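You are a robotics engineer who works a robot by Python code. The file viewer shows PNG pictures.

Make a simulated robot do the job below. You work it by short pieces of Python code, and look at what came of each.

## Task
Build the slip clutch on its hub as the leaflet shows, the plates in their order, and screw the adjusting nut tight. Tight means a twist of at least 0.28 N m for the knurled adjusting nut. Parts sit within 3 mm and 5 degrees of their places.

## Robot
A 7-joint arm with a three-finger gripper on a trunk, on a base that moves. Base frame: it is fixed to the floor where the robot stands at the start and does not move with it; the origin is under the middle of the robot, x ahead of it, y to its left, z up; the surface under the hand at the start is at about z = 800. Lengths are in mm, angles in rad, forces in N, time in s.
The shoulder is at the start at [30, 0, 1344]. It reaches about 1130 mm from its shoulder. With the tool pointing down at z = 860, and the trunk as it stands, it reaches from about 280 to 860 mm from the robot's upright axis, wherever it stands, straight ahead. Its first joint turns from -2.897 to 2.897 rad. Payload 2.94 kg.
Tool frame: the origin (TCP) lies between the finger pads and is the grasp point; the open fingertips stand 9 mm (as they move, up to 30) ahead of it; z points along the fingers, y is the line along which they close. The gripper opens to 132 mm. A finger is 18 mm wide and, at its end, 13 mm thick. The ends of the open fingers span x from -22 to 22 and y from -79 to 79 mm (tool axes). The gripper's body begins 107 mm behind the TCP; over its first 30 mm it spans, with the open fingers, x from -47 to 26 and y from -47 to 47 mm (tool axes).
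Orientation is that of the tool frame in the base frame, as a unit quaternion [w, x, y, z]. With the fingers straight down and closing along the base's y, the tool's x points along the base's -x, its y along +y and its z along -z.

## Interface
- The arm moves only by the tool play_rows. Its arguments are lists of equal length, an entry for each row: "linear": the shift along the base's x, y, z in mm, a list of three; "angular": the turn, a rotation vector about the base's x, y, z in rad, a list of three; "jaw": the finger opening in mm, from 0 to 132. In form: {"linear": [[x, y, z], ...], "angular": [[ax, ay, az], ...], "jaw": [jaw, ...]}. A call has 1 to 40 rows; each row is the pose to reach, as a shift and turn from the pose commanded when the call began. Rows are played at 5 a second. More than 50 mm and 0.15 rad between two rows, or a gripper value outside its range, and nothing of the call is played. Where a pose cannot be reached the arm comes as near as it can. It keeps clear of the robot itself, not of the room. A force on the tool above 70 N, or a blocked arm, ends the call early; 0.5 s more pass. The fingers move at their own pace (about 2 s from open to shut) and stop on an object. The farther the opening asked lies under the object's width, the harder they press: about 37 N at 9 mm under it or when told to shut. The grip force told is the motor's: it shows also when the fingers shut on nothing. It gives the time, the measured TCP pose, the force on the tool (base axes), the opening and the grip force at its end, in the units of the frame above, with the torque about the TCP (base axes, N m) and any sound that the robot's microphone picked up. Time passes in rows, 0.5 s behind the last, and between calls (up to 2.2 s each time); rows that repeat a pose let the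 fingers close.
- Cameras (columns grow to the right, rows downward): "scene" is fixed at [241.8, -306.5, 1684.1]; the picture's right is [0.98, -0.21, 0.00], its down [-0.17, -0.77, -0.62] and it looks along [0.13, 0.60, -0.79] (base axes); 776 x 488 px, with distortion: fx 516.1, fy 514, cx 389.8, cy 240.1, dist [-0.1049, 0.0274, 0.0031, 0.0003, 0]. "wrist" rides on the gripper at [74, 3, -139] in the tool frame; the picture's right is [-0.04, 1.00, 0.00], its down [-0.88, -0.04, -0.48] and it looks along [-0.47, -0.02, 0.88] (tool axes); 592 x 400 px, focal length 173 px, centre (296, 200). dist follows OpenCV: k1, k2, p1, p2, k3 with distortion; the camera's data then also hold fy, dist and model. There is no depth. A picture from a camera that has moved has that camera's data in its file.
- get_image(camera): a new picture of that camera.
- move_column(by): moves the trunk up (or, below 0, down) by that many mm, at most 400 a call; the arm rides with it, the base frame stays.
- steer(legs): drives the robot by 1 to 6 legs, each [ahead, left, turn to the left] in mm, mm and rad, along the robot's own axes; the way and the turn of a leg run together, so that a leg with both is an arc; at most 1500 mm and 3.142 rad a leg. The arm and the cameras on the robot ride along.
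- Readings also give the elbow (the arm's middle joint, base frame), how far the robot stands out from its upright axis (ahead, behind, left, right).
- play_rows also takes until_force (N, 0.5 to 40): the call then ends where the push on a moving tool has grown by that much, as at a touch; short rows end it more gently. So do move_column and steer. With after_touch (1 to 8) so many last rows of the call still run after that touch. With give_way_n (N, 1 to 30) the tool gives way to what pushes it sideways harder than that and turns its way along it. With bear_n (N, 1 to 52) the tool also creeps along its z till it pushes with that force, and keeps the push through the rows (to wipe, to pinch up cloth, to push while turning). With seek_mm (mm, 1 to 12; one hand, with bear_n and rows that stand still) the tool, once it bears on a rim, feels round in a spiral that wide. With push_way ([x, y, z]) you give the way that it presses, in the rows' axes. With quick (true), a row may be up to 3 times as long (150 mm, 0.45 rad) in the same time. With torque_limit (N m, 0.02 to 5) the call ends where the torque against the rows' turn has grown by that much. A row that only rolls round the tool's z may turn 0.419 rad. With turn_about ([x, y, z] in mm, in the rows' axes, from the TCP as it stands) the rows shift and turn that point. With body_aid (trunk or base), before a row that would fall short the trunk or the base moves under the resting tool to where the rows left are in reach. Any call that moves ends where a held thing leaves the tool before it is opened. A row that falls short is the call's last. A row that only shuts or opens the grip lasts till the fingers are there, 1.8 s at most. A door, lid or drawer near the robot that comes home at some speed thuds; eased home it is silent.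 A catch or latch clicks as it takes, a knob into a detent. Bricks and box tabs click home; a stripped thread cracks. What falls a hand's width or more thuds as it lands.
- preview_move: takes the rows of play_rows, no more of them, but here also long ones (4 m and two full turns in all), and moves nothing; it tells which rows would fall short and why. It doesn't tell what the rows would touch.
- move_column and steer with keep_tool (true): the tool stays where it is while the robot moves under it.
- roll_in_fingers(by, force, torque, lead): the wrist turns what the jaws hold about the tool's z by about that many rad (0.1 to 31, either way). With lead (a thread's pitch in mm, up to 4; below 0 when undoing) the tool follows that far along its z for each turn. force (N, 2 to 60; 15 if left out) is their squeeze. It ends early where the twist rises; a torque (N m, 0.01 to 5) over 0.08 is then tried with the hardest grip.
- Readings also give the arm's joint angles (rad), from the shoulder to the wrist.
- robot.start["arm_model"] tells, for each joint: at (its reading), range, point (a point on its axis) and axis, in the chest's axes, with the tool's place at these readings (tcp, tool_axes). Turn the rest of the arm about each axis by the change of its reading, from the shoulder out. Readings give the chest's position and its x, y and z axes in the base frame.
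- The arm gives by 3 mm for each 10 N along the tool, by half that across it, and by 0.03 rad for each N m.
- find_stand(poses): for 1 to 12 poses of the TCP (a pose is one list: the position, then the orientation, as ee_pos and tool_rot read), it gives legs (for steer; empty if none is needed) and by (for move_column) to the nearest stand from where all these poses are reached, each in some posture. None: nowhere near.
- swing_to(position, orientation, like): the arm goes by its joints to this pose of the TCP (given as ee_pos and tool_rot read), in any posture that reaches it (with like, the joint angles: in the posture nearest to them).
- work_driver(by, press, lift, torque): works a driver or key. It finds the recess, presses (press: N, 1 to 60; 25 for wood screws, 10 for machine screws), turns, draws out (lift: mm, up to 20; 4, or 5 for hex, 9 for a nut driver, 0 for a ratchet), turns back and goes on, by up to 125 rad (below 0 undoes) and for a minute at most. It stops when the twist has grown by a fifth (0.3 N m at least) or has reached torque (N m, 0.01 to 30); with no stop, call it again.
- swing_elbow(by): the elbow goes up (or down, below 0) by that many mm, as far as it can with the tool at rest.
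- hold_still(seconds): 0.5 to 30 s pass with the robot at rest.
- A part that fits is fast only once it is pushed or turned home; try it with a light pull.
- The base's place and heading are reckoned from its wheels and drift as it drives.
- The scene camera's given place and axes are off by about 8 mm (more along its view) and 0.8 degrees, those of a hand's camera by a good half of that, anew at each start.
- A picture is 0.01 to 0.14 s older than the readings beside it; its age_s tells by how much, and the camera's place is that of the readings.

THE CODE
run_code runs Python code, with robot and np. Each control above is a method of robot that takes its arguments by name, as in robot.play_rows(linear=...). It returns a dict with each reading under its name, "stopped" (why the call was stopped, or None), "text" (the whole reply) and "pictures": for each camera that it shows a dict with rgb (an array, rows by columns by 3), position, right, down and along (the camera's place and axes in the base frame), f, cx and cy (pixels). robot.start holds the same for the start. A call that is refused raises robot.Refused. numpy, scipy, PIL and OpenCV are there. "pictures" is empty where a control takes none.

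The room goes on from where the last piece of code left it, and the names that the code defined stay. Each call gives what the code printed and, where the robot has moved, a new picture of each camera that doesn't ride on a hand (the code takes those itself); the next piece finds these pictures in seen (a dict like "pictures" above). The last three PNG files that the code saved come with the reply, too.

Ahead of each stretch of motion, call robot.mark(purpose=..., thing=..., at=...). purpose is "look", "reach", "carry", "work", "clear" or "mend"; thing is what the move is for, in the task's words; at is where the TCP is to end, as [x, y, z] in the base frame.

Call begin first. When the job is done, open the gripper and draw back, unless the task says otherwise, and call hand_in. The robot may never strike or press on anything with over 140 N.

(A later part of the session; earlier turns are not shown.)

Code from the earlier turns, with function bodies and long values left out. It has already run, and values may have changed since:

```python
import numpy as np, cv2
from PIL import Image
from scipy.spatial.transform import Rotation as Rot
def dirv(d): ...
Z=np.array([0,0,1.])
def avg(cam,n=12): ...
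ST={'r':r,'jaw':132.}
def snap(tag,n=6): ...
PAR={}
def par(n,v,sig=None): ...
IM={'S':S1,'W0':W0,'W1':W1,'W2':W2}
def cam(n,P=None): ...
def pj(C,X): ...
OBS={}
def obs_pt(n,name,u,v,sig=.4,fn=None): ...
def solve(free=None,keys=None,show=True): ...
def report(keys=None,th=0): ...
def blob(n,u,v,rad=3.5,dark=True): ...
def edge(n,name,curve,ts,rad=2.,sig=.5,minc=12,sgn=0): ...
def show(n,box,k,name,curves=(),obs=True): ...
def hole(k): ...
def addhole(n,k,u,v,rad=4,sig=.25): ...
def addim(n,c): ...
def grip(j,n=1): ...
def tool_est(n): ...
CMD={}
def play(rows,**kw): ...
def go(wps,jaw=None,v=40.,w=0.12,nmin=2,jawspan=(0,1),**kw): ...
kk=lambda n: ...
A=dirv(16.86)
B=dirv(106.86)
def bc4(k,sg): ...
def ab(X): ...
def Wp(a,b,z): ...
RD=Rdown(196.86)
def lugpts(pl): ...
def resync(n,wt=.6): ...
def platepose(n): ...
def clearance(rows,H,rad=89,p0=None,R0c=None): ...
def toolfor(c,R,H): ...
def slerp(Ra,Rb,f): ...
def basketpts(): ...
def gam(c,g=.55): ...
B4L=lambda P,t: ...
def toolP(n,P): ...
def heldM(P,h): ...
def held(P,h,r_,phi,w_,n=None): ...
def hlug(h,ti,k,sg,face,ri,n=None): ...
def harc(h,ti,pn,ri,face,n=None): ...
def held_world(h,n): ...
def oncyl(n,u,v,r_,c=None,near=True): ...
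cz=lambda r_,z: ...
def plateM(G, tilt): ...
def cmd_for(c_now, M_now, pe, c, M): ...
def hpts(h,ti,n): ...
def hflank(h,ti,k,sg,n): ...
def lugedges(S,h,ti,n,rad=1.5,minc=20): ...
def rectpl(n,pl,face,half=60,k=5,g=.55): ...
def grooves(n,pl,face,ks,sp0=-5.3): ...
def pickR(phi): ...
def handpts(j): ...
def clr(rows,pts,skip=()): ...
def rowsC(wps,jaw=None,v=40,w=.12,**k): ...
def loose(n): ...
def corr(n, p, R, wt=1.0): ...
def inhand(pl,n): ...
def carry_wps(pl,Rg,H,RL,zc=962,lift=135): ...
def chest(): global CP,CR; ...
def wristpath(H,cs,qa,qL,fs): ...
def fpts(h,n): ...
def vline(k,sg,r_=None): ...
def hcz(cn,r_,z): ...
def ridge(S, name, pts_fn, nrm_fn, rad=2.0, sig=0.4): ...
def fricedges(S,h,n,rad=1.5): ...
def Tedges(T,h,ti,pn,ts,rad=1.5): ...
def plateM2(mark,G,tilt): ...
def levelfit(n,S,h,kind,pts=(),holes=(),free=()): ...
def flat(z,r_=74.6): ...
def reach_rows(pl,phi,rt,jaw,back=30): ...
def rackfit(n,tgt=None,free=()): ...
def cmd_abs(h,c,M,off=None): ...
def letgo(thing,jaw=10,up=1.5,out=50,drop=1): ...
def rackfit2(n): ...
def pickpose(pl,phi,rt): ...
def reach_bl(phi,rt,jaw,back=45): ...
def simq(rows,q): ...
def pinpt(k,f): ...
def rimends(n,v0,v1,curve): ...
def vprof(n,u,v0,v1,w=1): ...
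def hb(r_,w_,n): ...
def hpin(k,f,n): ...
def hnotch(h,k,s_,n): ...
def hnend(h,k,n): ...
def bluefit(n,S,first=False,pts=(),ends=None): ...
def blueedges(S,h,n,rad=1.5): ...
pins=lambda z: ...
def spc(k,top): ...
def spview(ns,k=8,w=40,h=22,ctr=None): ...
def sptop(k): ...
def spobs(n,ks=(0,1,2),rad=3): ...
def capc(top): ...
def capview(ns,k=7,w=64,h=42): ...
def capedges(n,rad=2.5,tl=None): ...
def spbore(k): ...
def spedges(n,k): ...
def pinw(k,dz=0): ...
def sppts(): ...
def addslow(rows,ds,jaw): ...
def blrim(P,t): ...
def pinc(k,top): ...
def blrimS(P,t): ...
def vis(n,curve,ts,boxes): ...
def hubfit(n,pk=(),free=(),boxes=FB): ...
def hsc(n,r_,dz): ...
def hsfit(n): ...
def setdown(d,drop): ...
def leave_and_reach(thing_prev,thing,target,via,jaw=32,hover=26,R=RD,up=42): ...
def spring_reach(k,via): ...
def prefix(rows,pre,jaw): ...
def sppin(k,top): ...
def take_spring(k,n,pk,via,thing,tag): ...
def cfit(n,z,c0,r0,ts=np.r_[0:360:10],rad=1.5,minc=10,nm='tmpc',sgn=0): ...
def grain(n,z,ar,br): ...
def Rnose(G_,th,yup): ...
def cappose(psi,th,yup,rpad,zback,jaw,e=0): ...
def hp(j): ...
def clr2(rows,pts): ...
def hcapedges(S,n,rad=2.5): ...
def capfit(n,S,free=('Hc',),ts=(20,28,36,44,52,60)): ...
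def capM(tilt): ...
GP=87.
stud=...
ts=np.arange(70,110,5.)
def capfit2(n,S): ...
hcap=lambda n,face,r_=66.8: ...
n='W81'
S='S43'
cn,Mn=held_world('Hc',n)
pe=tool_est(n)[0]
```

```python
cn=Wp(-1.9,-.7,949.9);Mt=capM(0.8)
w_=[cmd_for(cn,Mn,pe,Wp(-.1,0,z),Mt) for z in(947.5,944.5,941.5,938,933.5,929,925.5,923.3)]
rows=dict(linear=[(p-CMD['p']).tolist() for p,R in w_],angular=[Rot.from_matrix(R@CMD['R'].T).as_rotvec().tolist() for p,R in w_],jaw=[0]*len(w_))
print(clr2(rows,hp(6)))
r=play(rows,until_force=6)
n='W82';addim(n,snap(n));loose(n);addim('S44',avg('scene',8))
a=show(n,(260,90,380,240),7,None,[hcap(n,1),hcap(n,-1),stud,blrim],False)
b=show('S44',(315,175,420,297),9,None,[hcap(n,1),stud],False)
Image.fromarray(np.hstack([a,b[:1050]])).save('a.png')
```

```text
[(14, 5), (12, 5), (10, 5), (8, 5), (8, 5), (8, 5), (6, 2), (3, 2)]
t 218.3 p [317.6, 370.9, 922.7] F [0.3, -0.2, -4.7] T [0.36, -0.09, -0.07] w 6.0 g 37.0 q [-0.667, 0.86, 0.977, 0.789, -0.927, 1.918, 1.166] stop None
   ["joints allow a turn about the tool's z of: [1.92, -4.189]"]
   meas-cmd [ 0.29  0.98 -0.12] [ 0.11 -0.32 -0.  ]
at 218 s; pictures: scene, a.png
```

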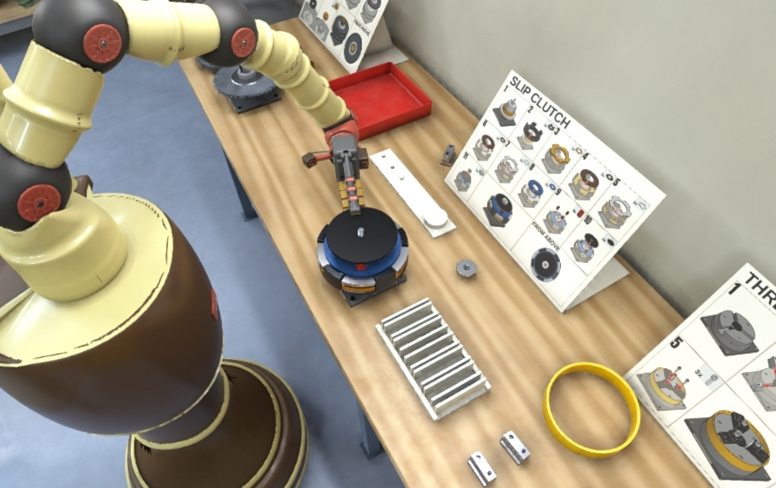

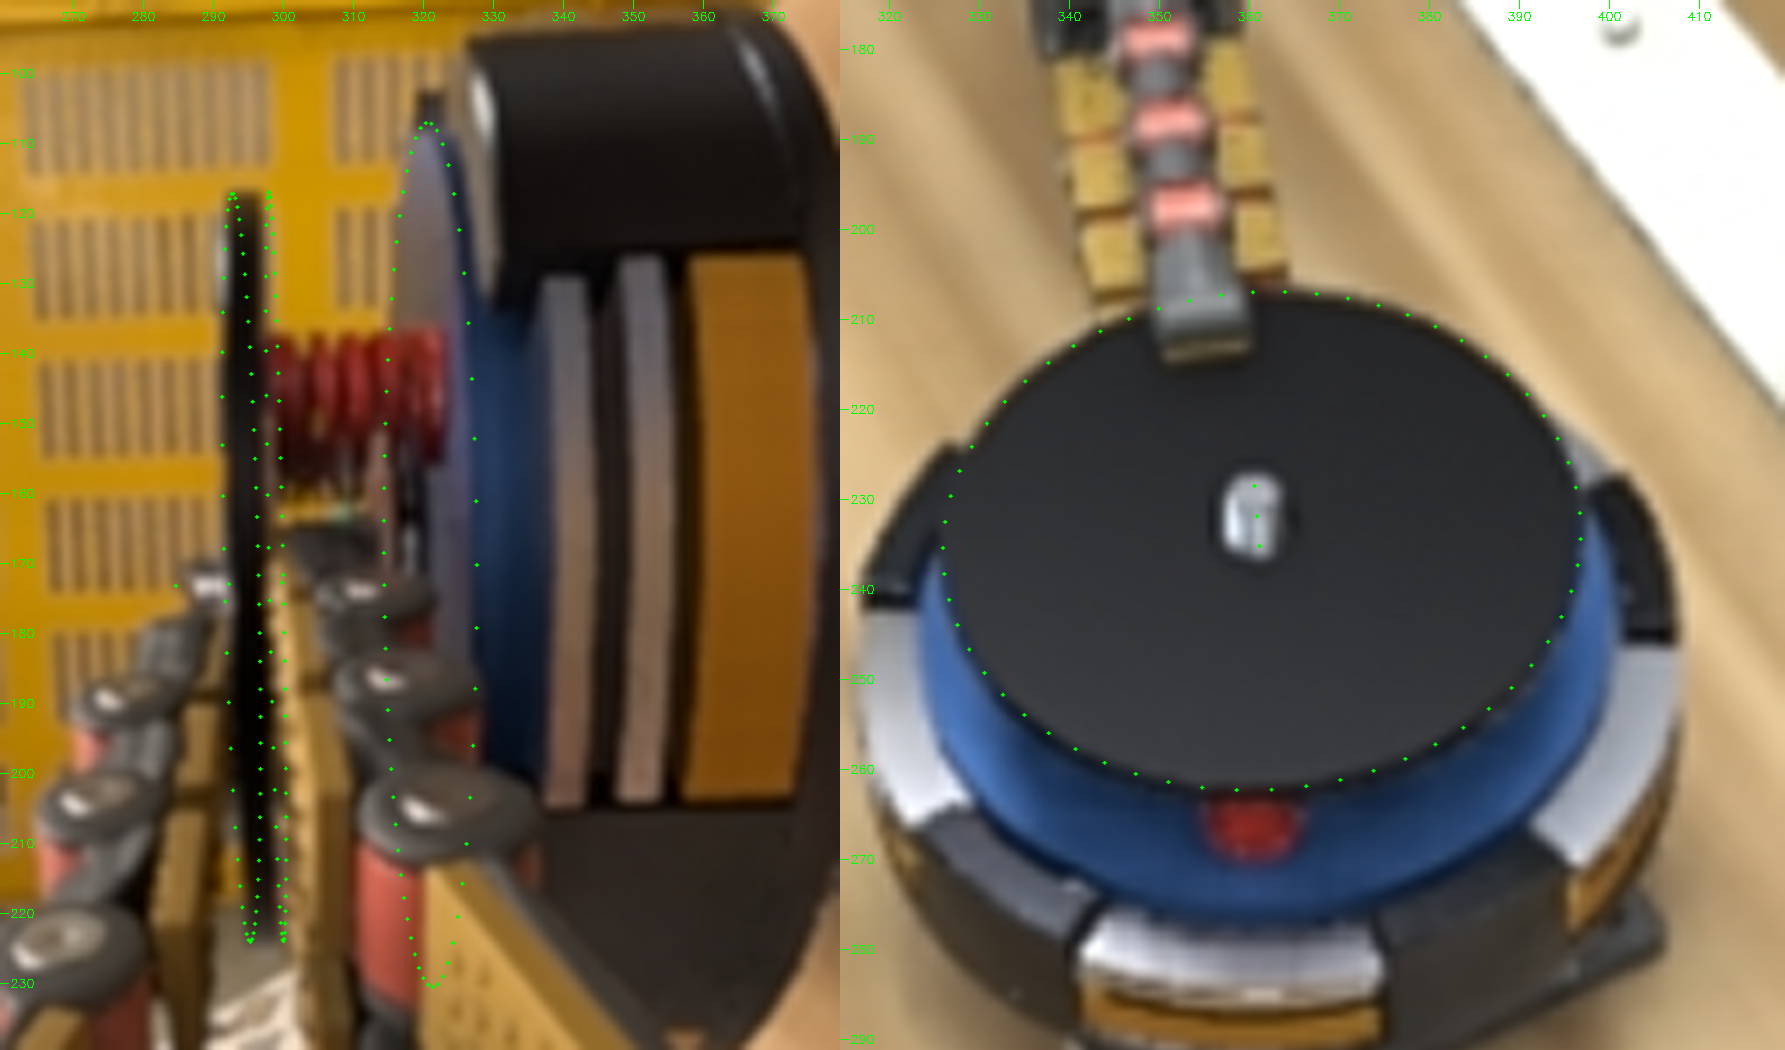

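```python
par('nut',[*PAR['nutc'][:2],21,817,13],[5,5,3,5,4])
def nutc(top,r_=None): return lambda P,t:np.stack([P['nut'][0]+(r_ or P['nut'][2])*np.cos(np.radians(t)),P['nut'][1]+(r_ or P['nut'][2])*np.sin(np.radians(t)),np.full(len(t),P['nut'][3]-(0 if top else P['nut'][4]))],1)
def nutview(ns,k=12,w=25,h=22):
    ims=[]
    for n in ns:
        u,v=pj(cam(n),np.r_[PAR['nut'][:2],812])[0];u=int(np.clip(u,w,IM[n]['rgb'].shape[1]-w));v=int(v)
        im=show(n,(u-w,v-h,u+w,v+h),k,None,[nutc(t)(PAR,np.arange(0,360,15.)) for t in(0,1)]+[nutc(1,6)(PAR,np.arange(0,360,45.))],False);cv2.putText(im,n,(30,50),0,.8,(0,0,255),2);ims.append(im)
    return ims
ims=nutview(['W57','W58','W2','W76','W48','S44'])
Image.fromarray(np.vstack([np.hstack(ims[i:i+3]) for i in(0,3)])).save('a.png')
```

```text
at 218 s; pictures: a.png
```

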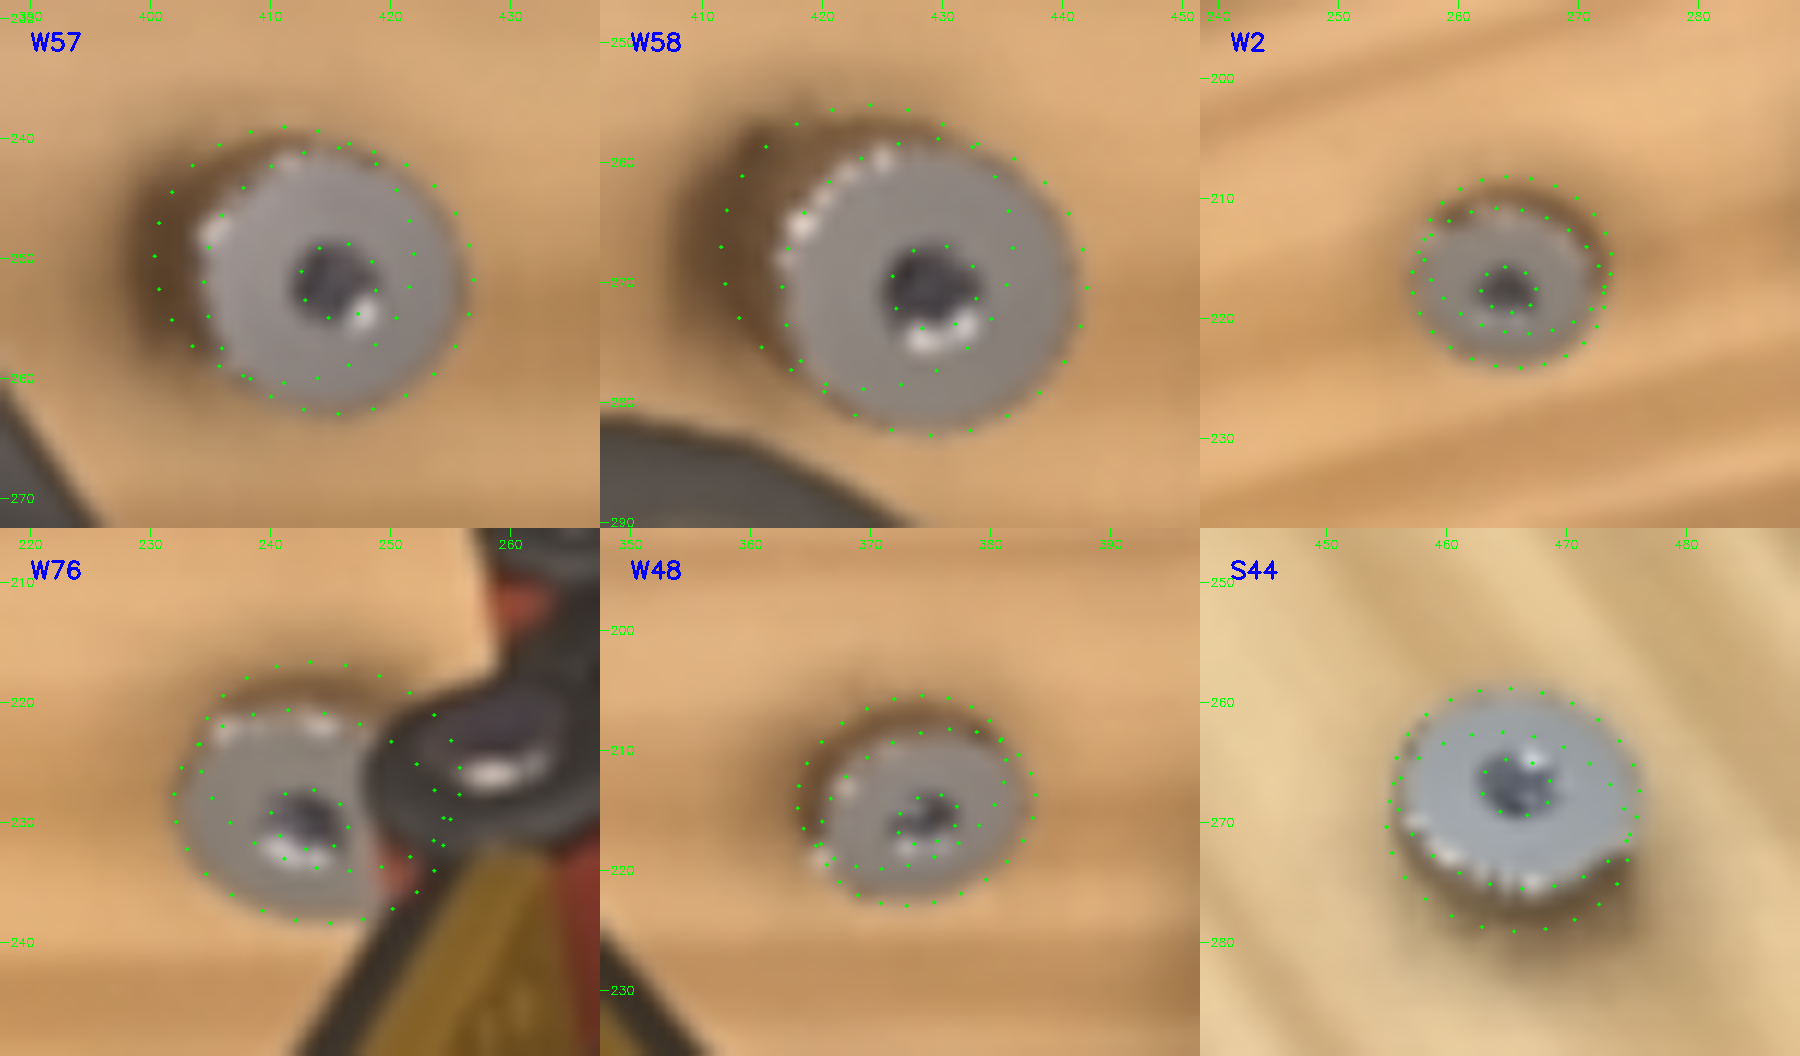

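```python
gp=dirv(GP);NUT=np.r_[PAR['nut'][:2],0];an,bn,_=ab(NUT)[0];R0c=CMD['R'];p0=CMD['p'].copy()
pg=NUT+Z*834.5
wps=[(p0+gp*12+Z*.7,R0c),(p0+gp*30+Z*1.5,R0c),(p0+gp*44+Z*22,slerp(R0c,RD,.1)),(Wp(105,65,982),slerp(R0c,RD,.55)),(Wp(an-14,bn+40,945),slerp(R0c,RD,.94)),(pg+Z*34,RD)]
ST['jaw']=11.5;rows=addslow(rowsC(wps,58,v=38,w=.12,jawspan=(.35,.85)),[-Z*5,-Z*7],58);ST['jaw']=0
def clr3(rows,j0):
    L=np.vstack([[0,0,0],rows['linear']]);Aa=np.vstack([[0,0,0],rows['angular']]);out=[]
    for i in range(1,len(L)):
        m=1e9
        for f in(.25,.5,.75,1):
            l=L[i-1]*(1-f)+L[i]*f;a=Aa[i-1]*(1-f)+Aa[i]*f
            X=ab(CMD['p']+l+hp(rows['jaw'][i-1])@(Rot.from_rotvec(a).as_matrix()@CMD['R']).T)
            for R_,zt in[(6,940),(67,926),(90,895)]: m=min(m,np.hypot(np.clip(np.hypot(X[:,0],X[:,1])-R_,0,None),np.clip(X[:,2]-zt,0,None)).min())
        out.append(round(m))
    return out
rows=dict(linear=[(gp*3+Z*.7).tolist(),(gp*10+Z*.7).tolist(),(gp*20+Z*.8).tolist()]+rows['linear'][1:],angular=[[0,0,0]]*3+rows['angular'][1:],jaw=[11.5]*3+rows['jaw'][1:])
print(np.round(np.array(rows['linear'])[:7]@np.array([gp,dirv(GP+90),Z]).T,1),np.round(np.linalg.norm(rows['angular'],axis=1)[:7],2),np.round(rows['jaw']),clr3(rows,11.5));pv=robot.preview_move(**rows);print(pv['text'])
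```

```text
[[  3.   -0.    0.7]
 [ 10.   -0.    0.7]
 [ 20.   -0.    0.8]
 [ 36.    0.1   5. ]
 [ 44.    0.   21.8]
 [ 43.4  -3.9  30.8]
 [ 41.4 -13.4  39.3]] [0.   0.   0.   0.04 0.16 0.27 0.39] [12. 12. 12. 12. 12. 12. 12. 12. 15. 20. 25. 31. 36. 41. 46. 51. 56. 58. 58. 58. 58. 58.] [0, 0, 0, 4, 16, 27, 29, 31, 32, 34, 39, 42, 44, 47, 48, 50, 56, 63, 70, 76, 79, 79]
every row is in reach
at 218 s; pictures: scene
```

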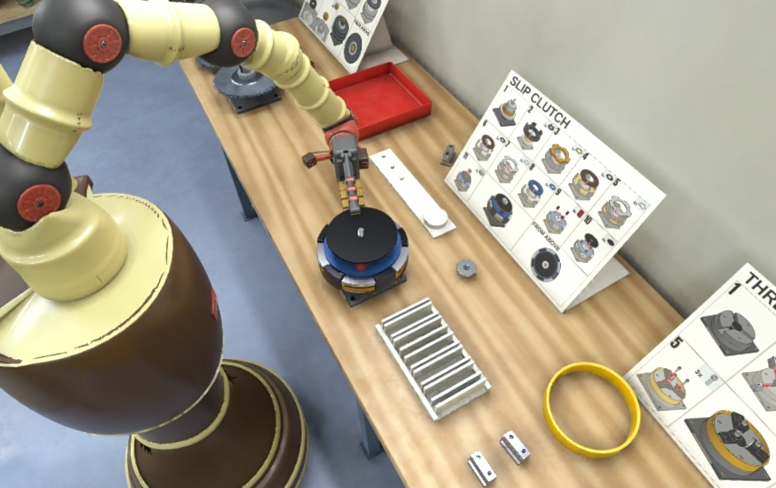

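```python
rows['linear'][2]=(gp*23+Z*.8).tolist()
robot.mark(purpose='clear',thing='black spring cap',at=(CMD['p']+gp*40).tolist())
r=grip(11.5)
robot.mark(purpose='reach',thing='knurled adjusting nut',at=pg.tolist())
r=play(rows)
n='W83';addim(n,snap(n));loose(n);addim('S45',avg('scene',8))
capw=lambda z,r_=66.8: flat(z,r_)
a=show(n,(245,140,350,220),9,None,[nutc(1),nutc(0),nutc(1,6)],False)
b=show('S45',(315,200,415,290),8,None,[capw(925.8),stud],False)
Image.fromarray(np.hstack([a,b])).save('a.png');Image.fromarray(cv2.resize(IM[n]['rgb'],None,fx=2.5,fy=2.5,interpolation=cv2.INTER_CUBIC)).save('b.png')
```

```text
t 219.0 p [317.5, 371.4, 923.0] F [0.1, -0.2, 0.8] T [-0.02, 0.0, 0.02] w 10.8 g 0.1 q [-0.667, 0.862, 0.976, 0.787, -0.927, 1.92, 1.166] stop None
   ['mean force: [-0.5, -0.22, -1.88]', "joints allow a turn about the tool's z of: [1.92, -4.189]"]
   meas-cmd [0.19 1.48 0.18] [-0.05 -0.32 -0.  ]
t 224.1 p [523.8, 245.7, 862.1] F [-0.4, -0.3, 0.7] T [0.01, -0.04, -0.02] w 57.6 g 0.1 q [0.016, 0.545, 0.895, 0.885, 0.007, 0.81, -0.309] stop None
   ["joints allow a turn about the tool's z of: [3.316, -2.618]"]
   meas-cmd [0.87 0.17 0.6 ] [ 0.11  0.02 -0.42]
at 224 s; pictures: scene, a.png, b.png
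```

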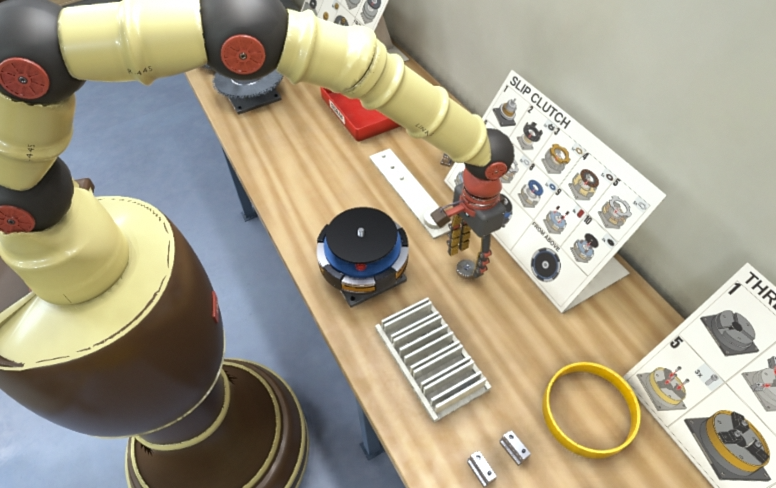

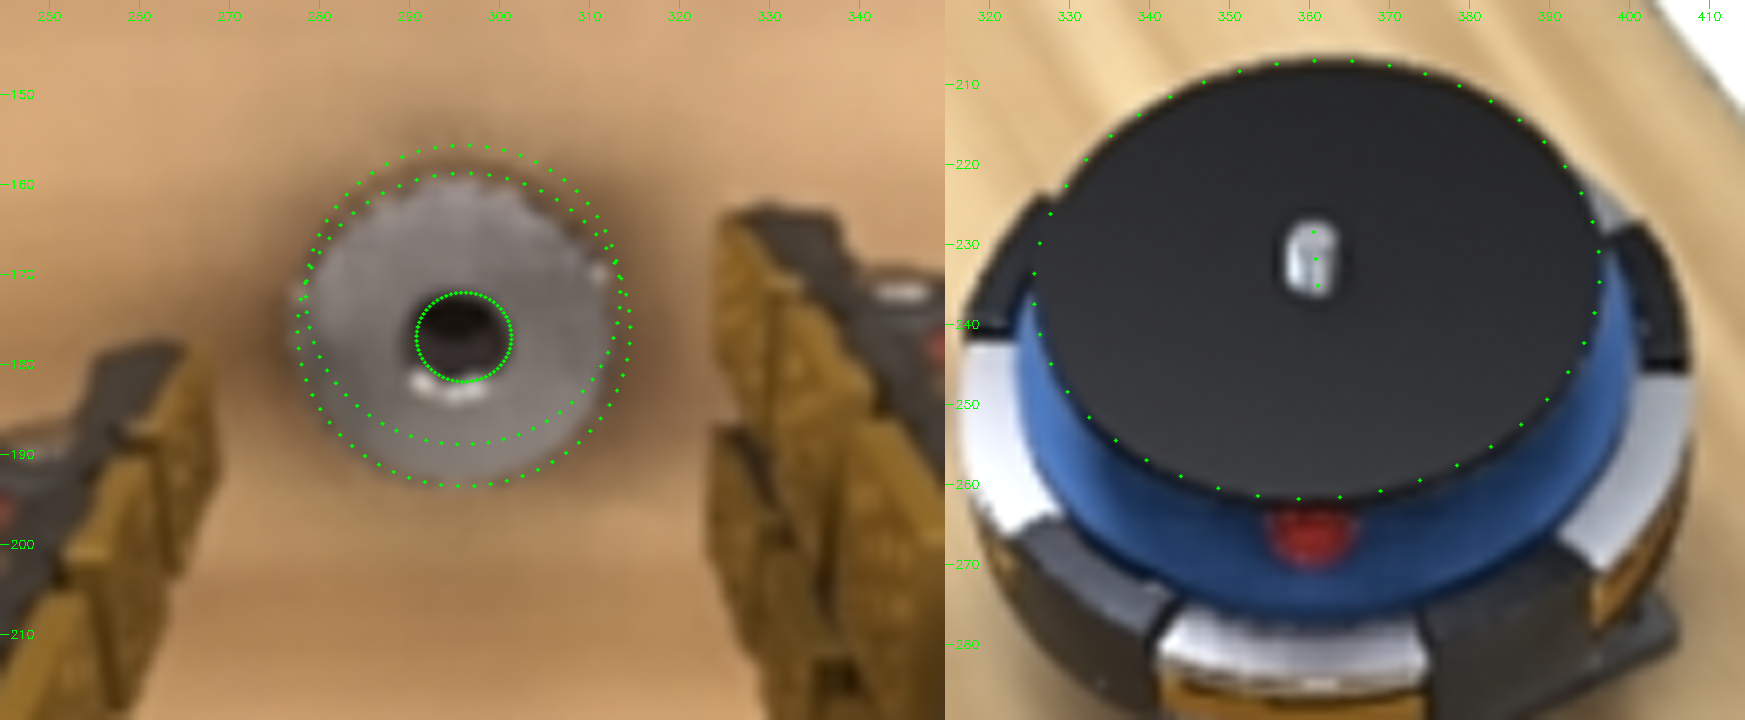

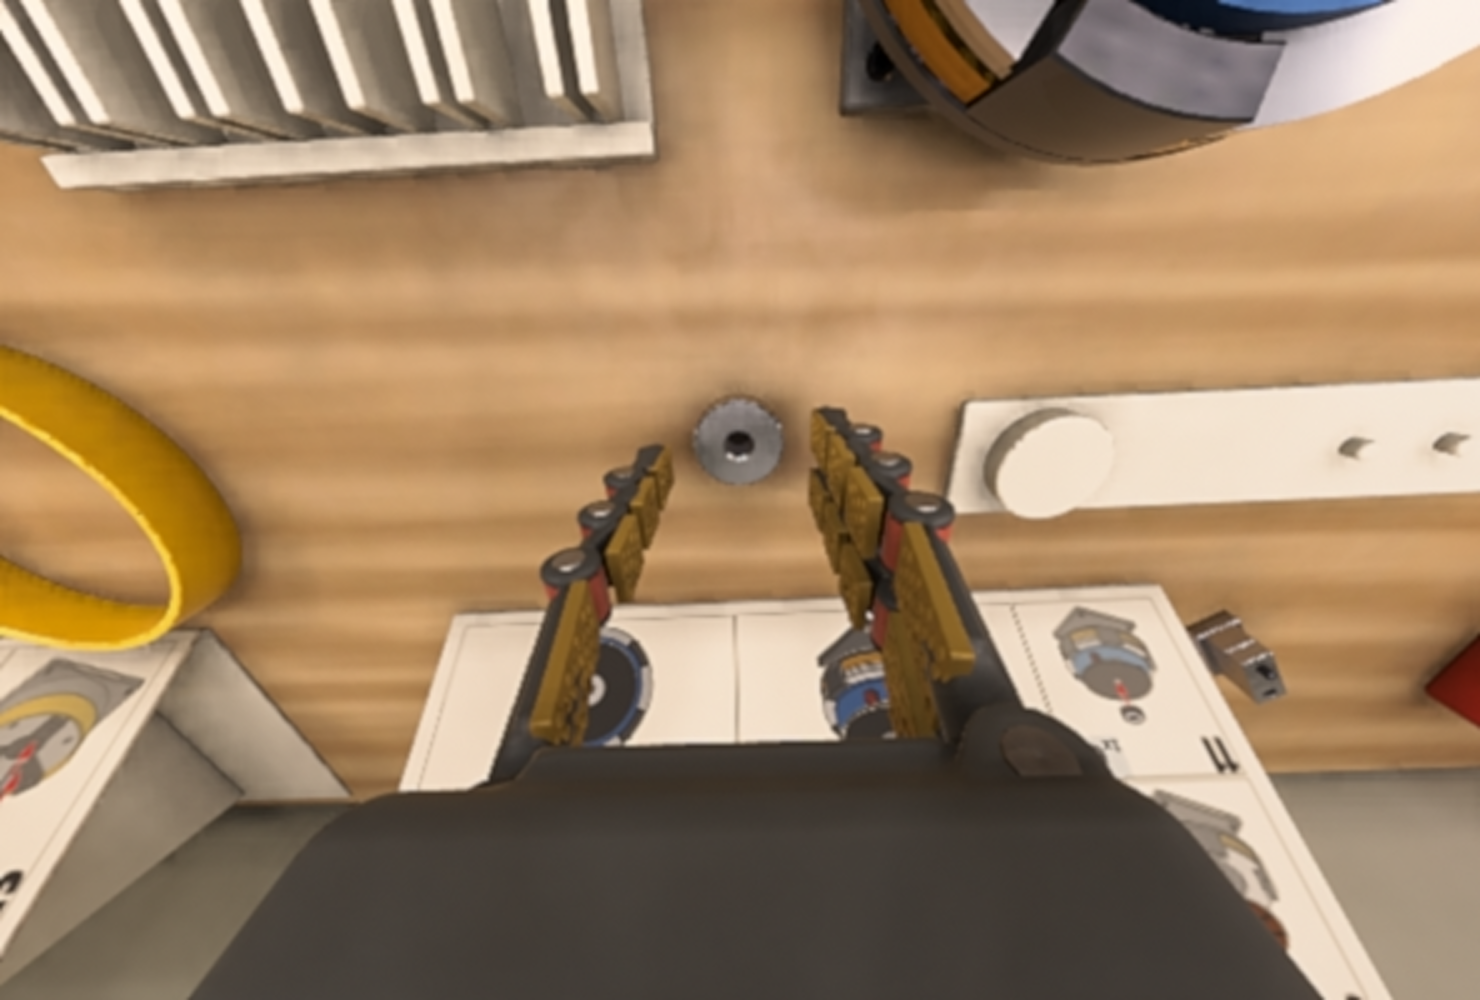

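```python
def nutedges(n,rad=1.5):
    C=cam(n);t=np.arange(0,360,10.);X=nutc(1)(PAR,t);cs=(np.stack([np.cos(np.radians(t)),np.sin(np.radians(t))],1)*(C['p'][:2]-X[:,:2])).sum(1)/np.linalg.norm(C['p'][:2]-X[:,:2],axis=1)
    edge(n,'nutT',nutc(1),t,rad=rad,minc=6)
for it in range(3):
    for n in('W83','W57','W58','W2','W48','S45'): nutedges(n)
    ks=[k for k in OBS if k[1]=='nutT'];solve(free=['nut','dp_W83'],keys=ks,show=it==2)
report(ks);pe,Re=tool_est('W83');print('true-cmd',pe-CMD['p'],'nut in tool',Re.T@(np.r_[PAR['nut'][:2],PAR['nut'][3]]-pe))
addim('W83b',snap('W83b',12));show('W83b',(270,150,320,200),18,'a.png',[nutc(1),nutc(0),nutc(1,7.5)],False);
```

```text
nut [523.3, 245.18, 20.74, 816.85, 13.0] +- [0.16, 0.24, 0.08, 0.32, 4.0]
dp_W83 [-1.11, 0.62, 1.37, 0.0, 0.0, 0.0] +- [0.52, 0.51, 0.68, 0.0, 0.0, 0.0]
[(('W83', 'nutT'), 34, 0.6), (('W57', 'nutT'), 36, 0.38), (('W58', 'nutT'), 35, 0.36), (('W2', 'nutT'), 34, 0.47), (('W48', 'nutT'), 35, 0.39), (('S45', 'nutT'), 33, 0.52)]
true-cmd [0.16 1.16 1.13] nut in tool [ 0.39 -1.79 45.77]
at 224 s; pictures: a.png
```

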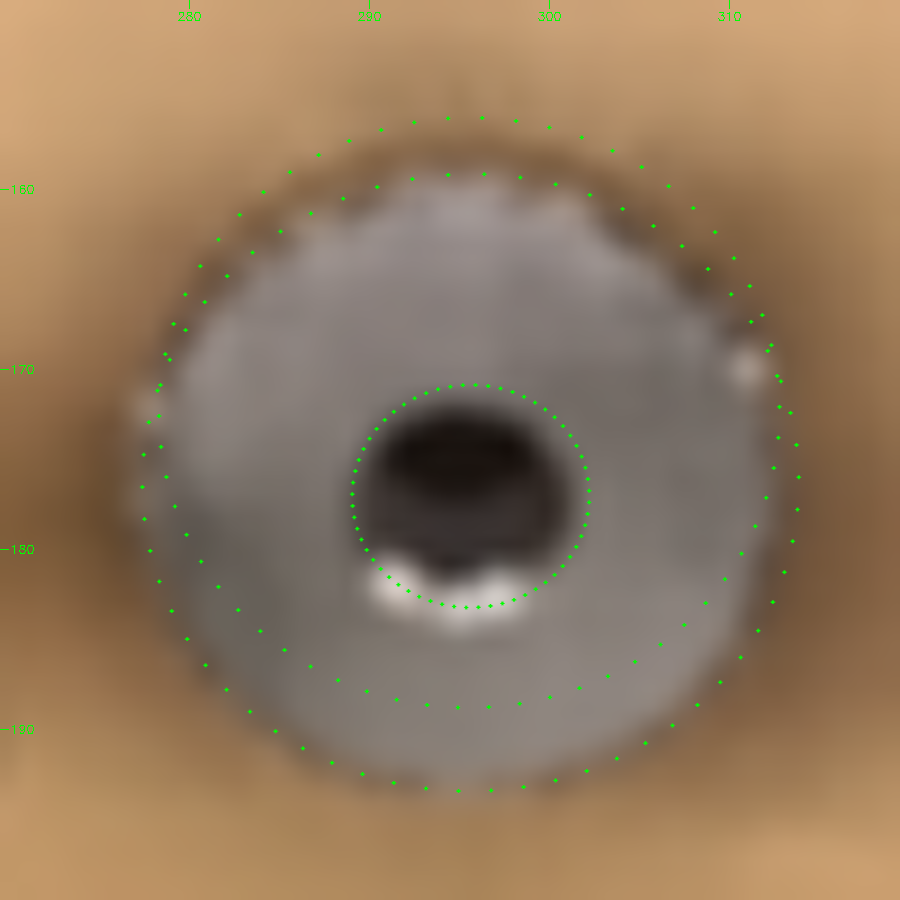

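```python
pg=np.r_[PAR['nut'][:2],834.3]-B*.3
r=go([(pg,RD)],jaw=51,v=12)
r=grip(30)
n='W84';addim(n,snap(n,10));loose(n)
par('hn',[0,0,17.6,0,0],[1.5,1,1.5,1,1])
def hnc(n,r_,dz):
    def f(P,t):
        p,R=toolP(n,P);Rn=Rot.from_rotvec(np.radians([P['hn'][3],P['hn'][4],0])).as_matrix()
        return p+(P['hn'][:3]+np.stack([r_*np.cos(np.radians(t)),r_*np.sin(np.radians(t)),0*t+dz],1)@Rn.T)@R.T
    return f
show(n,(260,150,335,220),18,'a.png',[hnc(n,20.75,0),hnc(n,7.5,0),hnc(n,20.75,13),nutc(1)(PAR,np.arange(0,360,30.))],False);
```

```text
t 225.2 p [525.1, 245.7, 834.2] F [0.0, 0.2, 0.1] T [0.02, 0.01, 0.01] w 50.2 g 0.1 q [0.016, 0.6, 0.892, 0.86, 0.003, 0.789, -0.305] stop None
   ["joints allow a turn about the tool's z of: [3.316, -2.618]"]
   meas-cmd [ 1.71  0.81 -0.1 ] [ 0.08  0.24 -0.31]
t 226.4 p [525.1, 245.7, 833.8] F [0.0, -0.5, -0.2] T [0.03, -0.03, -0.03] w 41.3 g 36.6 q [0.016, 0.6, 0.892, 0.86, 0.003, 0.789, -0.305] stop None
   ['mean force: [-0.06, -0.14, 0.14]', "joints allow a turn about the tool's z of: [3.316, -2.618]"]
   meas-cmd [ 1.71  0.81 -0.5 ] [ 0.08  0.24 -0.31]
at 226 s; pictures: scene, a.png
```

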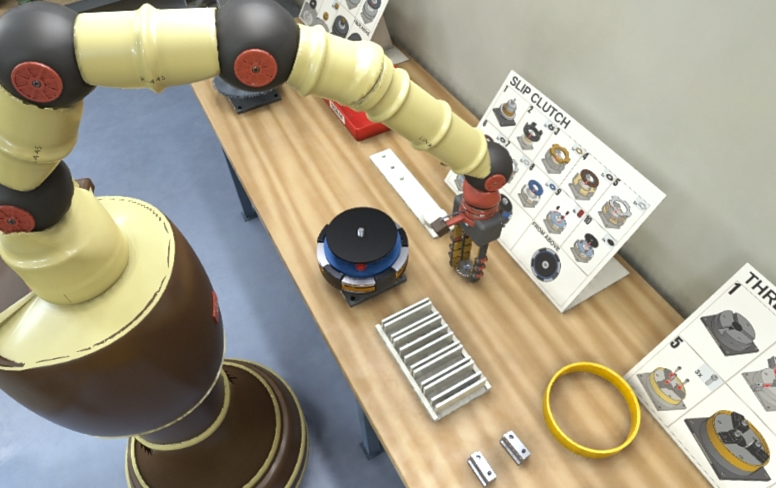

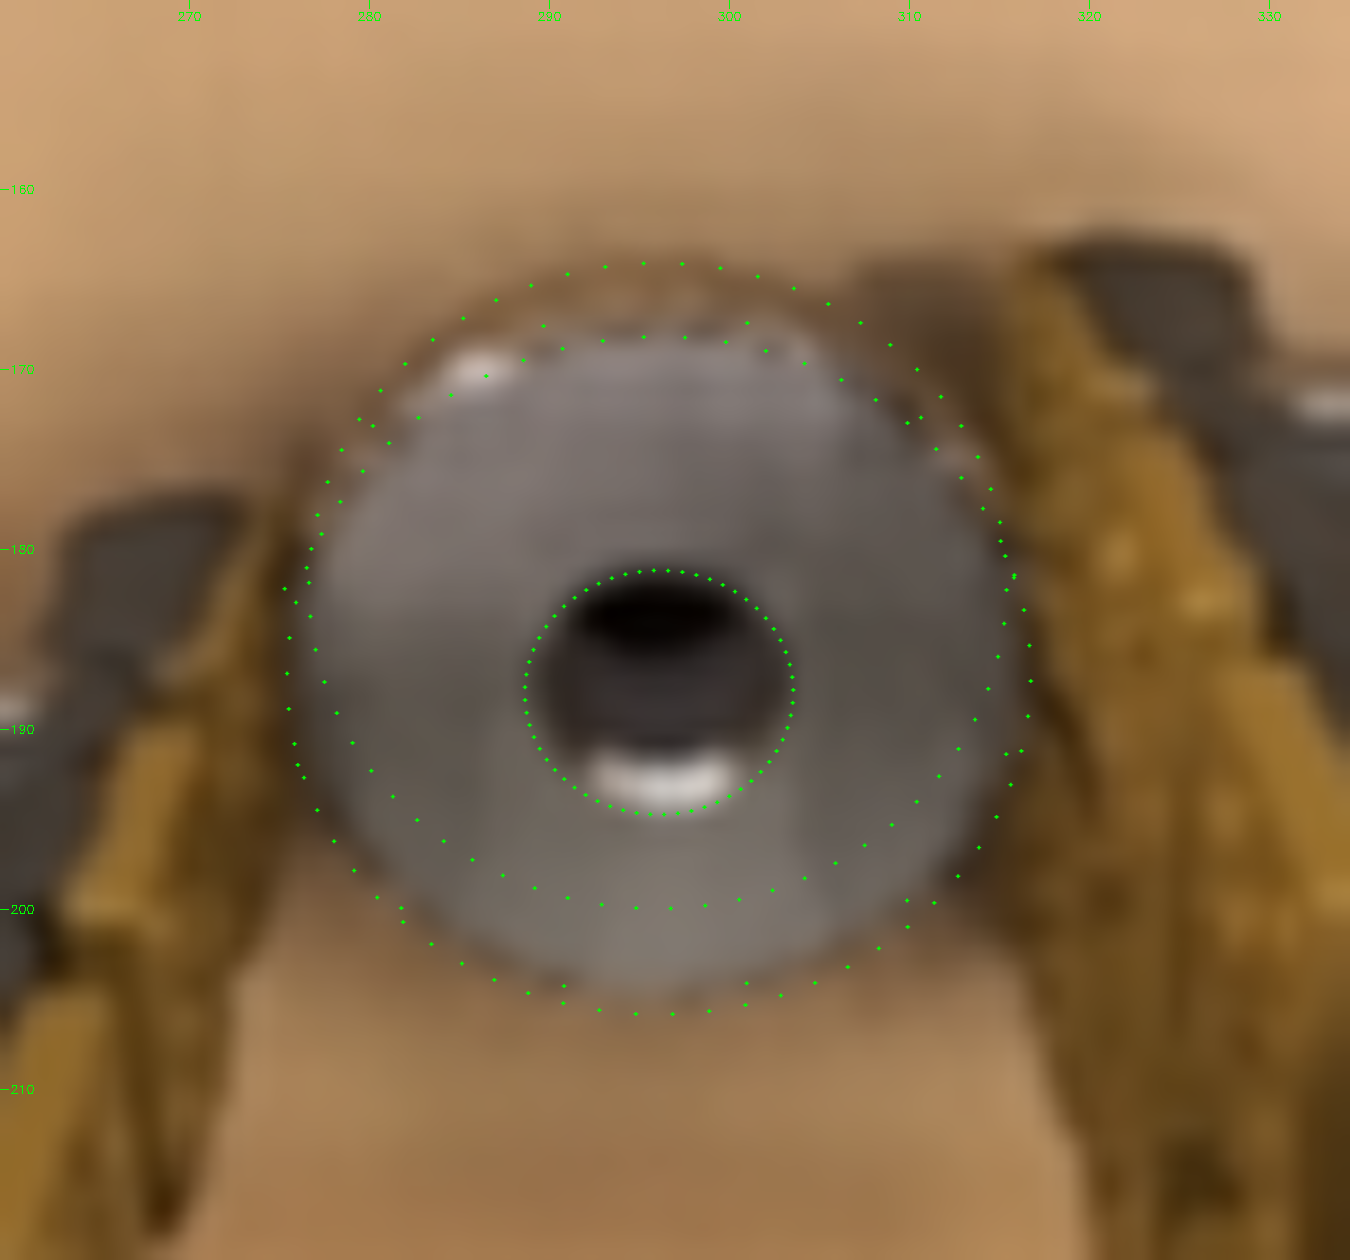

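```python
PAR['hn'][:3]=[.4,0,17.6];HUB3=Wp(0,.1,0)
a0,b0,z0=ab(CMD['p'])[0]
wps=[(Wp(a0,b0,z0+22),RD),(Wp(a0*.8,b0*.8,945),RD),(Wp(62,-36,996),RD),(Wp(8,-4,997),RD),(Wp(.4,0,987),RD)]
rows=addslow(rowsC(wps,30,v=38),[-Z*4,-Z*6.5,-Z*8],30);print(len(rows['jaw']),clr3(rows,41));pv=robot.preview_move(**rows);print(pv['text'])
if 'every row' in pv['text']:
    robot.mark(purpose='carry',thing='knurled adjusting nut',at=Wp(0,0,969).tolist())
    r=play(rows)
    n='W85';addim(n,snap(n,10));loose(n);addim('S46',avg('scene',10))
    a=show(n,(215,105,385,260),7,None,[hnc(n,20.75,0),hnc(n,7.5,0),capw(925.8),blrim,basketpts()],False)
    b=show('S46',(330,175,395,265),12,None,[hnc(n,20.75,0),hnc(n,20.75,13.5),capw(925.8),stud],False)
    Image.fromarray(np.hstack([a[:1080],b])).save('a.png')
```

```text
13 [78, 81, 68, 51, 46, 33, 33, 28, 28, 20, 17, 15, 14]
every row is in reach
t 229.5 p [320.3, 293.8, 979.7] F [0.2, 0.1, -1.8] T [-0.01, 0.01, -0.05] w 41.3 g 37.1 q [-0.082, -0.155, 1.058, 1.508, 0.002, 0.73, -0.208] stop None
   ["joints allow a turn about the tool's z of: [3.142, -2.793]"]
   meas-cmd [ 1.12 -0.08  0.7 ] [-0.15  0.21 -0.31]
at 229 s; pictures: scene, a.png
```

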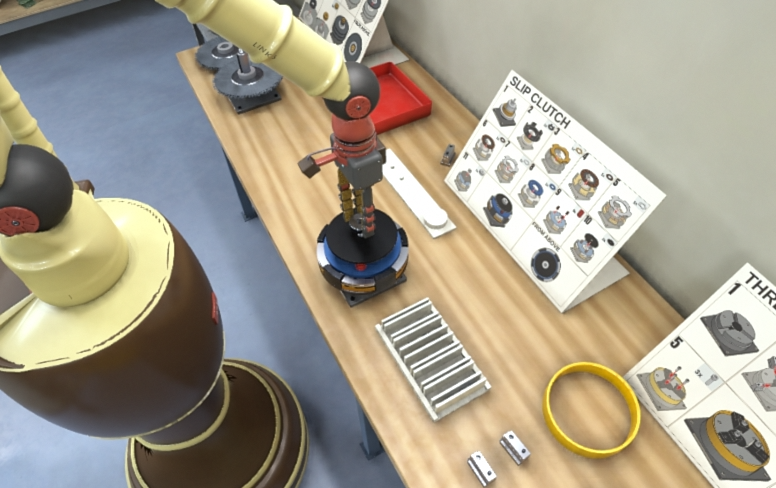

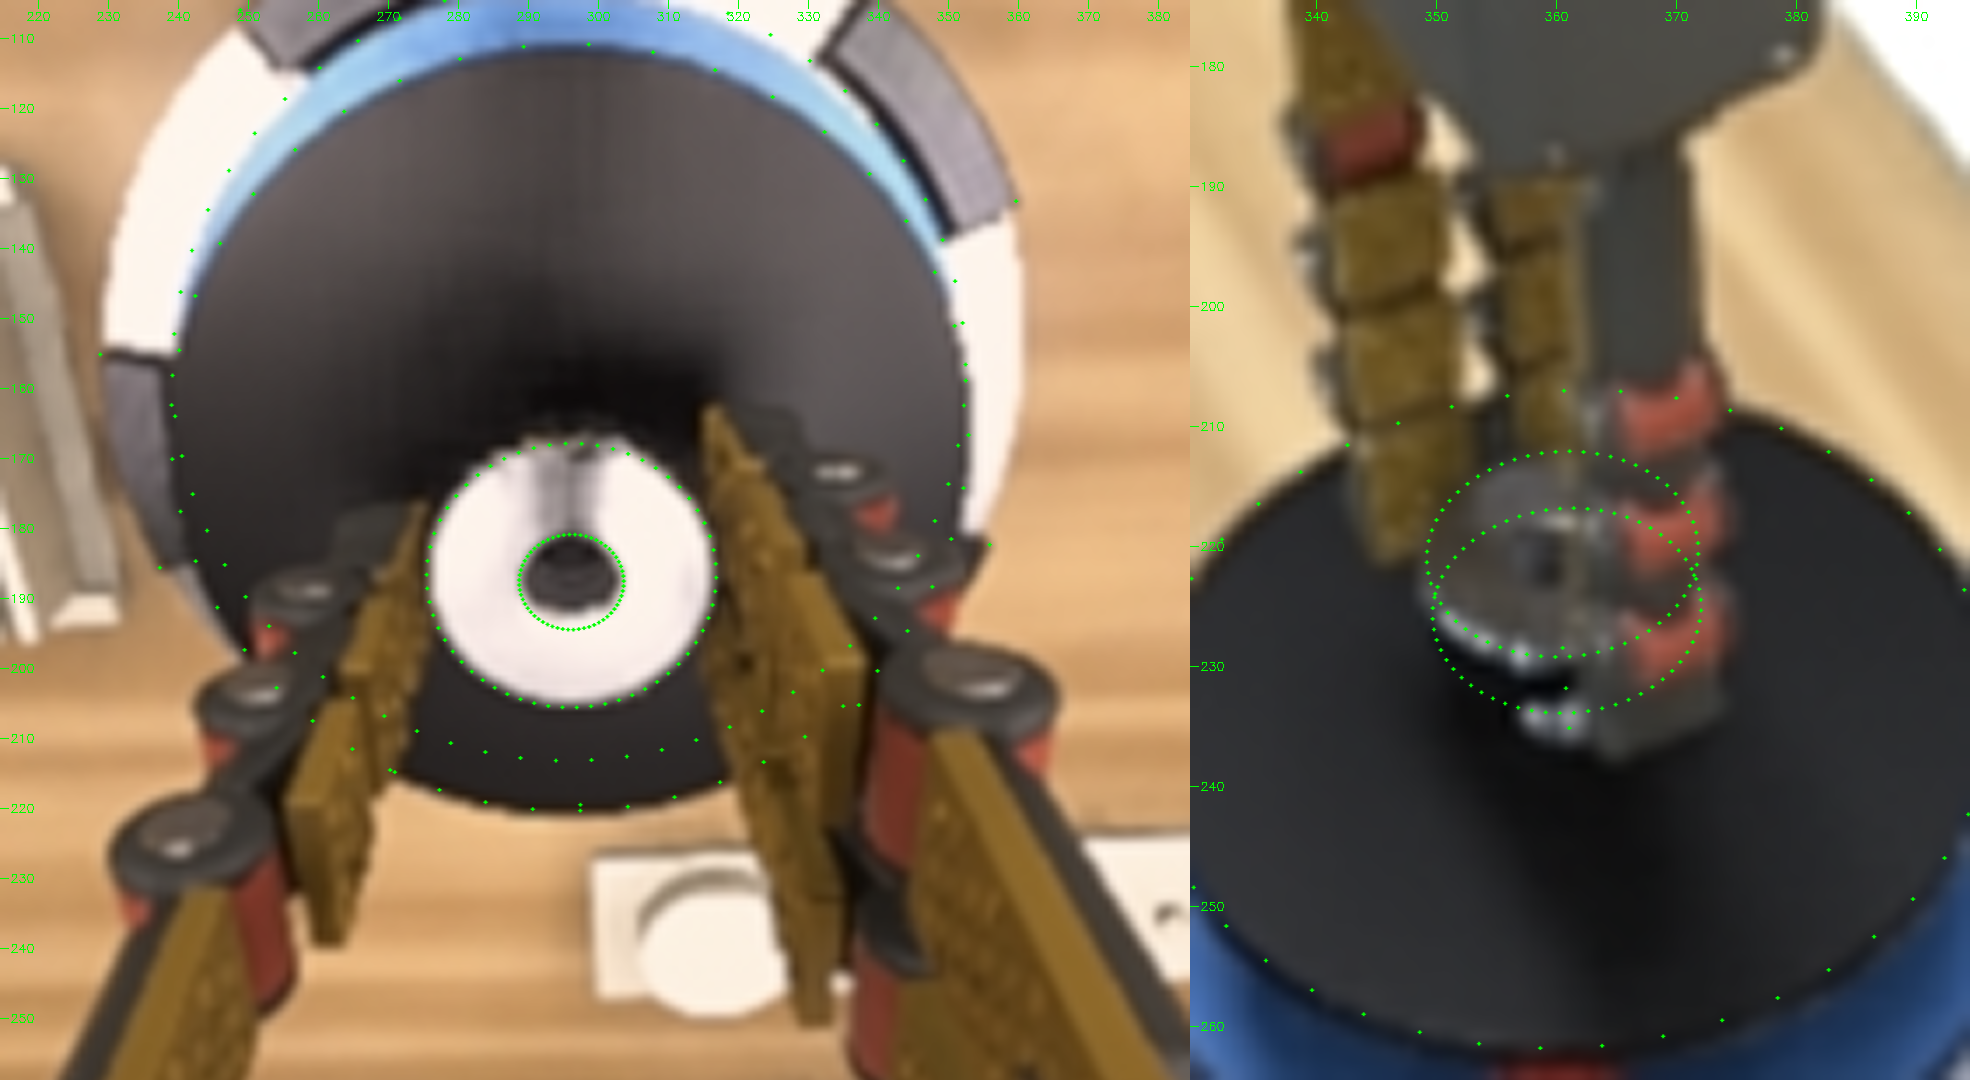

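```python
n='W85'
par('cp2',[*PAR['hub'],925.8,66.8],[1.2,1.2,.8,.3])
def cp2(top): return lambda P,t:np.stack([P['cp2'][0]+P['cp2'][3]*np.cos(np.radians(t)),P['cp2'][1]+P['cp2'][3]*np.sin(np.radians(t)),0*t+P['cp2'][2]-(0 if top else 6)],1)
for it in range(3):
    edge(n,'blw',blrim,np.r_[137:258:6],rad=1.3,minc=12)
    edge(n,'cp2',cp2(1),np.r_[0:36:6,96:296:6],rad=1.5,minc=12)
    edge('S45','cp2',cp2(1),np.r_[10:160:7],rad=1.3,minc=12);edge('S45','cp2b',cp2(0),np.r_[195:250:7,278:325:7],rad=1.3,minc=12)
    edge(n,'hnT',hnc(n,20.4,0),np.r_[40:330:8],rad=1.3,minc=15)
    ks=kk(n)+[('S45','cp2'),('S45','cp2b')];solve(free=['dp_'+n,'cp2','hn'],keys=ks,show=it==2)
report(ks);pe,Re=tool_est(n);print('true-cmd',pe-CMD['p'],Rot.from_matrix(Re@CMD['R'].T).as_rotvec(degrees=True))
nb=pe+Re@(PAR['hn'][:3]+[0,0,13.5]);print('nut bottom',ab(nb),'cap',ab(PAR['cp2'][:3]))
```

```text
dp_W85 [-0.03, -0.31, 0.17, -0.0, 0.0, -0.0] +- [0.5, 0.54, 0.47, 0.0, 0.0, 0.0]
cp2 [319.17, 293.18, 926.62, 67.31] +- [0.23, 0.25, 0.45, 0.17]
hn [0.46, 0.0, 18.39, -0.14, -0.5] +- [0.34, 0.12, 0.69, 0.83, 0.87]
[(('W85', 'blw'), 15, 0.47), (('W85', 'cp2'), 39, 0.24), (('W85', 'hnT'), 37, 0.13), (('S45', 'cp2'), 20, 0.15), (('S45', 'cp2b'), 5, 0.09)]
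true-cmd [ 1.15 -0.29  0.88] [-0.09  0.16 -0.34]
nut bottom [[  0.9  -0.4 948. ]] cap [[  0.2  -0.5 926.6]]
at 229 s; pictures: none, as the robot has not moved
```

```python
c=-1.1*A+.4*B
ds=[c-Z*2,c-Z*4.5,c-Z*7,c-Z*9,c-Z*11,c-Z*13,c-Z*15]
r=play(dict(linear=[x.tolist() for x in ds],angular=[[0,0,0]]*len(ds),jaw=[30]*len(ds)),until_force=6)
def nutlook(n):
    addim(n,snap(n,10));loose(n)
    for it in range(3):
        edge(n,'blw',blrim,vis(n,blrim,np.r_[0:360:6],[(0,138,600,400)]),rad=1.3,minc=12)
        edge(n,'cp2',cp2(1),vis(n,cp2(1),np.r_[0:360:6],[(255,170,280,400),(312,160,345,400),(240,190,360,218),(225,210,280,400),(310,205,380,400)]),rad=1.8,minc=12)
        edge(n,'hnT',hnc(n,20.4,0),np.r_[40:330:8],rad=1.5,minc=12)
        solve(free=['dp_'+n,'hn'],keys=kk(n),show=it==2)
    report(kk(n));pe,Re=tool_est(n);print('true-cmd',pe-CMD['p'],'tilt',np.degrees(Re[:2,2]))
    nt=pe+Re@PAR['hn'][:3];print('nut top',ab(nt));return nt
nutlook('W86')
show('W86',(215,95,385,250),7,'a.png',[hnc('W86',20.4,0),cp2(1),blrim],False);
```

```text
t 231.6 p [319.7, 294.2, 968.1] F [1.2, -1.9, -0.7] T [0.03, -0.02, -0.02] w 41.3 g 36.8 q [-0.082, -0.141, 1.068, 1.508, 0.002, 0.705, -0.208] stop stopped in row 7: the force on the tool changed by as much as was asked; the commanded pose now lies on the row's line, as far along as the tool got
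   ["joints allow a turn about the tool's z of: [3.142, -2.793]", "stopped in row 7: the force on the tool changed by as much as was asked; the commanded pose now lies on the row's line, as far along as the tool got"]
   meas-cmd [1.69 0.25 0.  ] [-0.02  0.11 -0.31]
dp_W86 [1.02, -0.18, 0.07, -0.0, -0.0, -0.0] +- [0.43, 0.49, 0.34, 0.0, 0.0, 0.0]
hn [0.38, 0.0, 18.49, -0.05, -0.41] +- [0.34, 0.12, 0.69, 0.83, 0.86]
[(('W86', 'blw'), 16, 0.51), (('W86', 'cp2'), 40, 0.28), (('W86', 'hnT'), 37, 0.13)]
true-cmd [ 1.73 -0.62  0.78] tilt [-0.09 -0.01]
nut top [[  0.4  -0.5 950.4]]
at 232 s; pictures: scene, a.png
```

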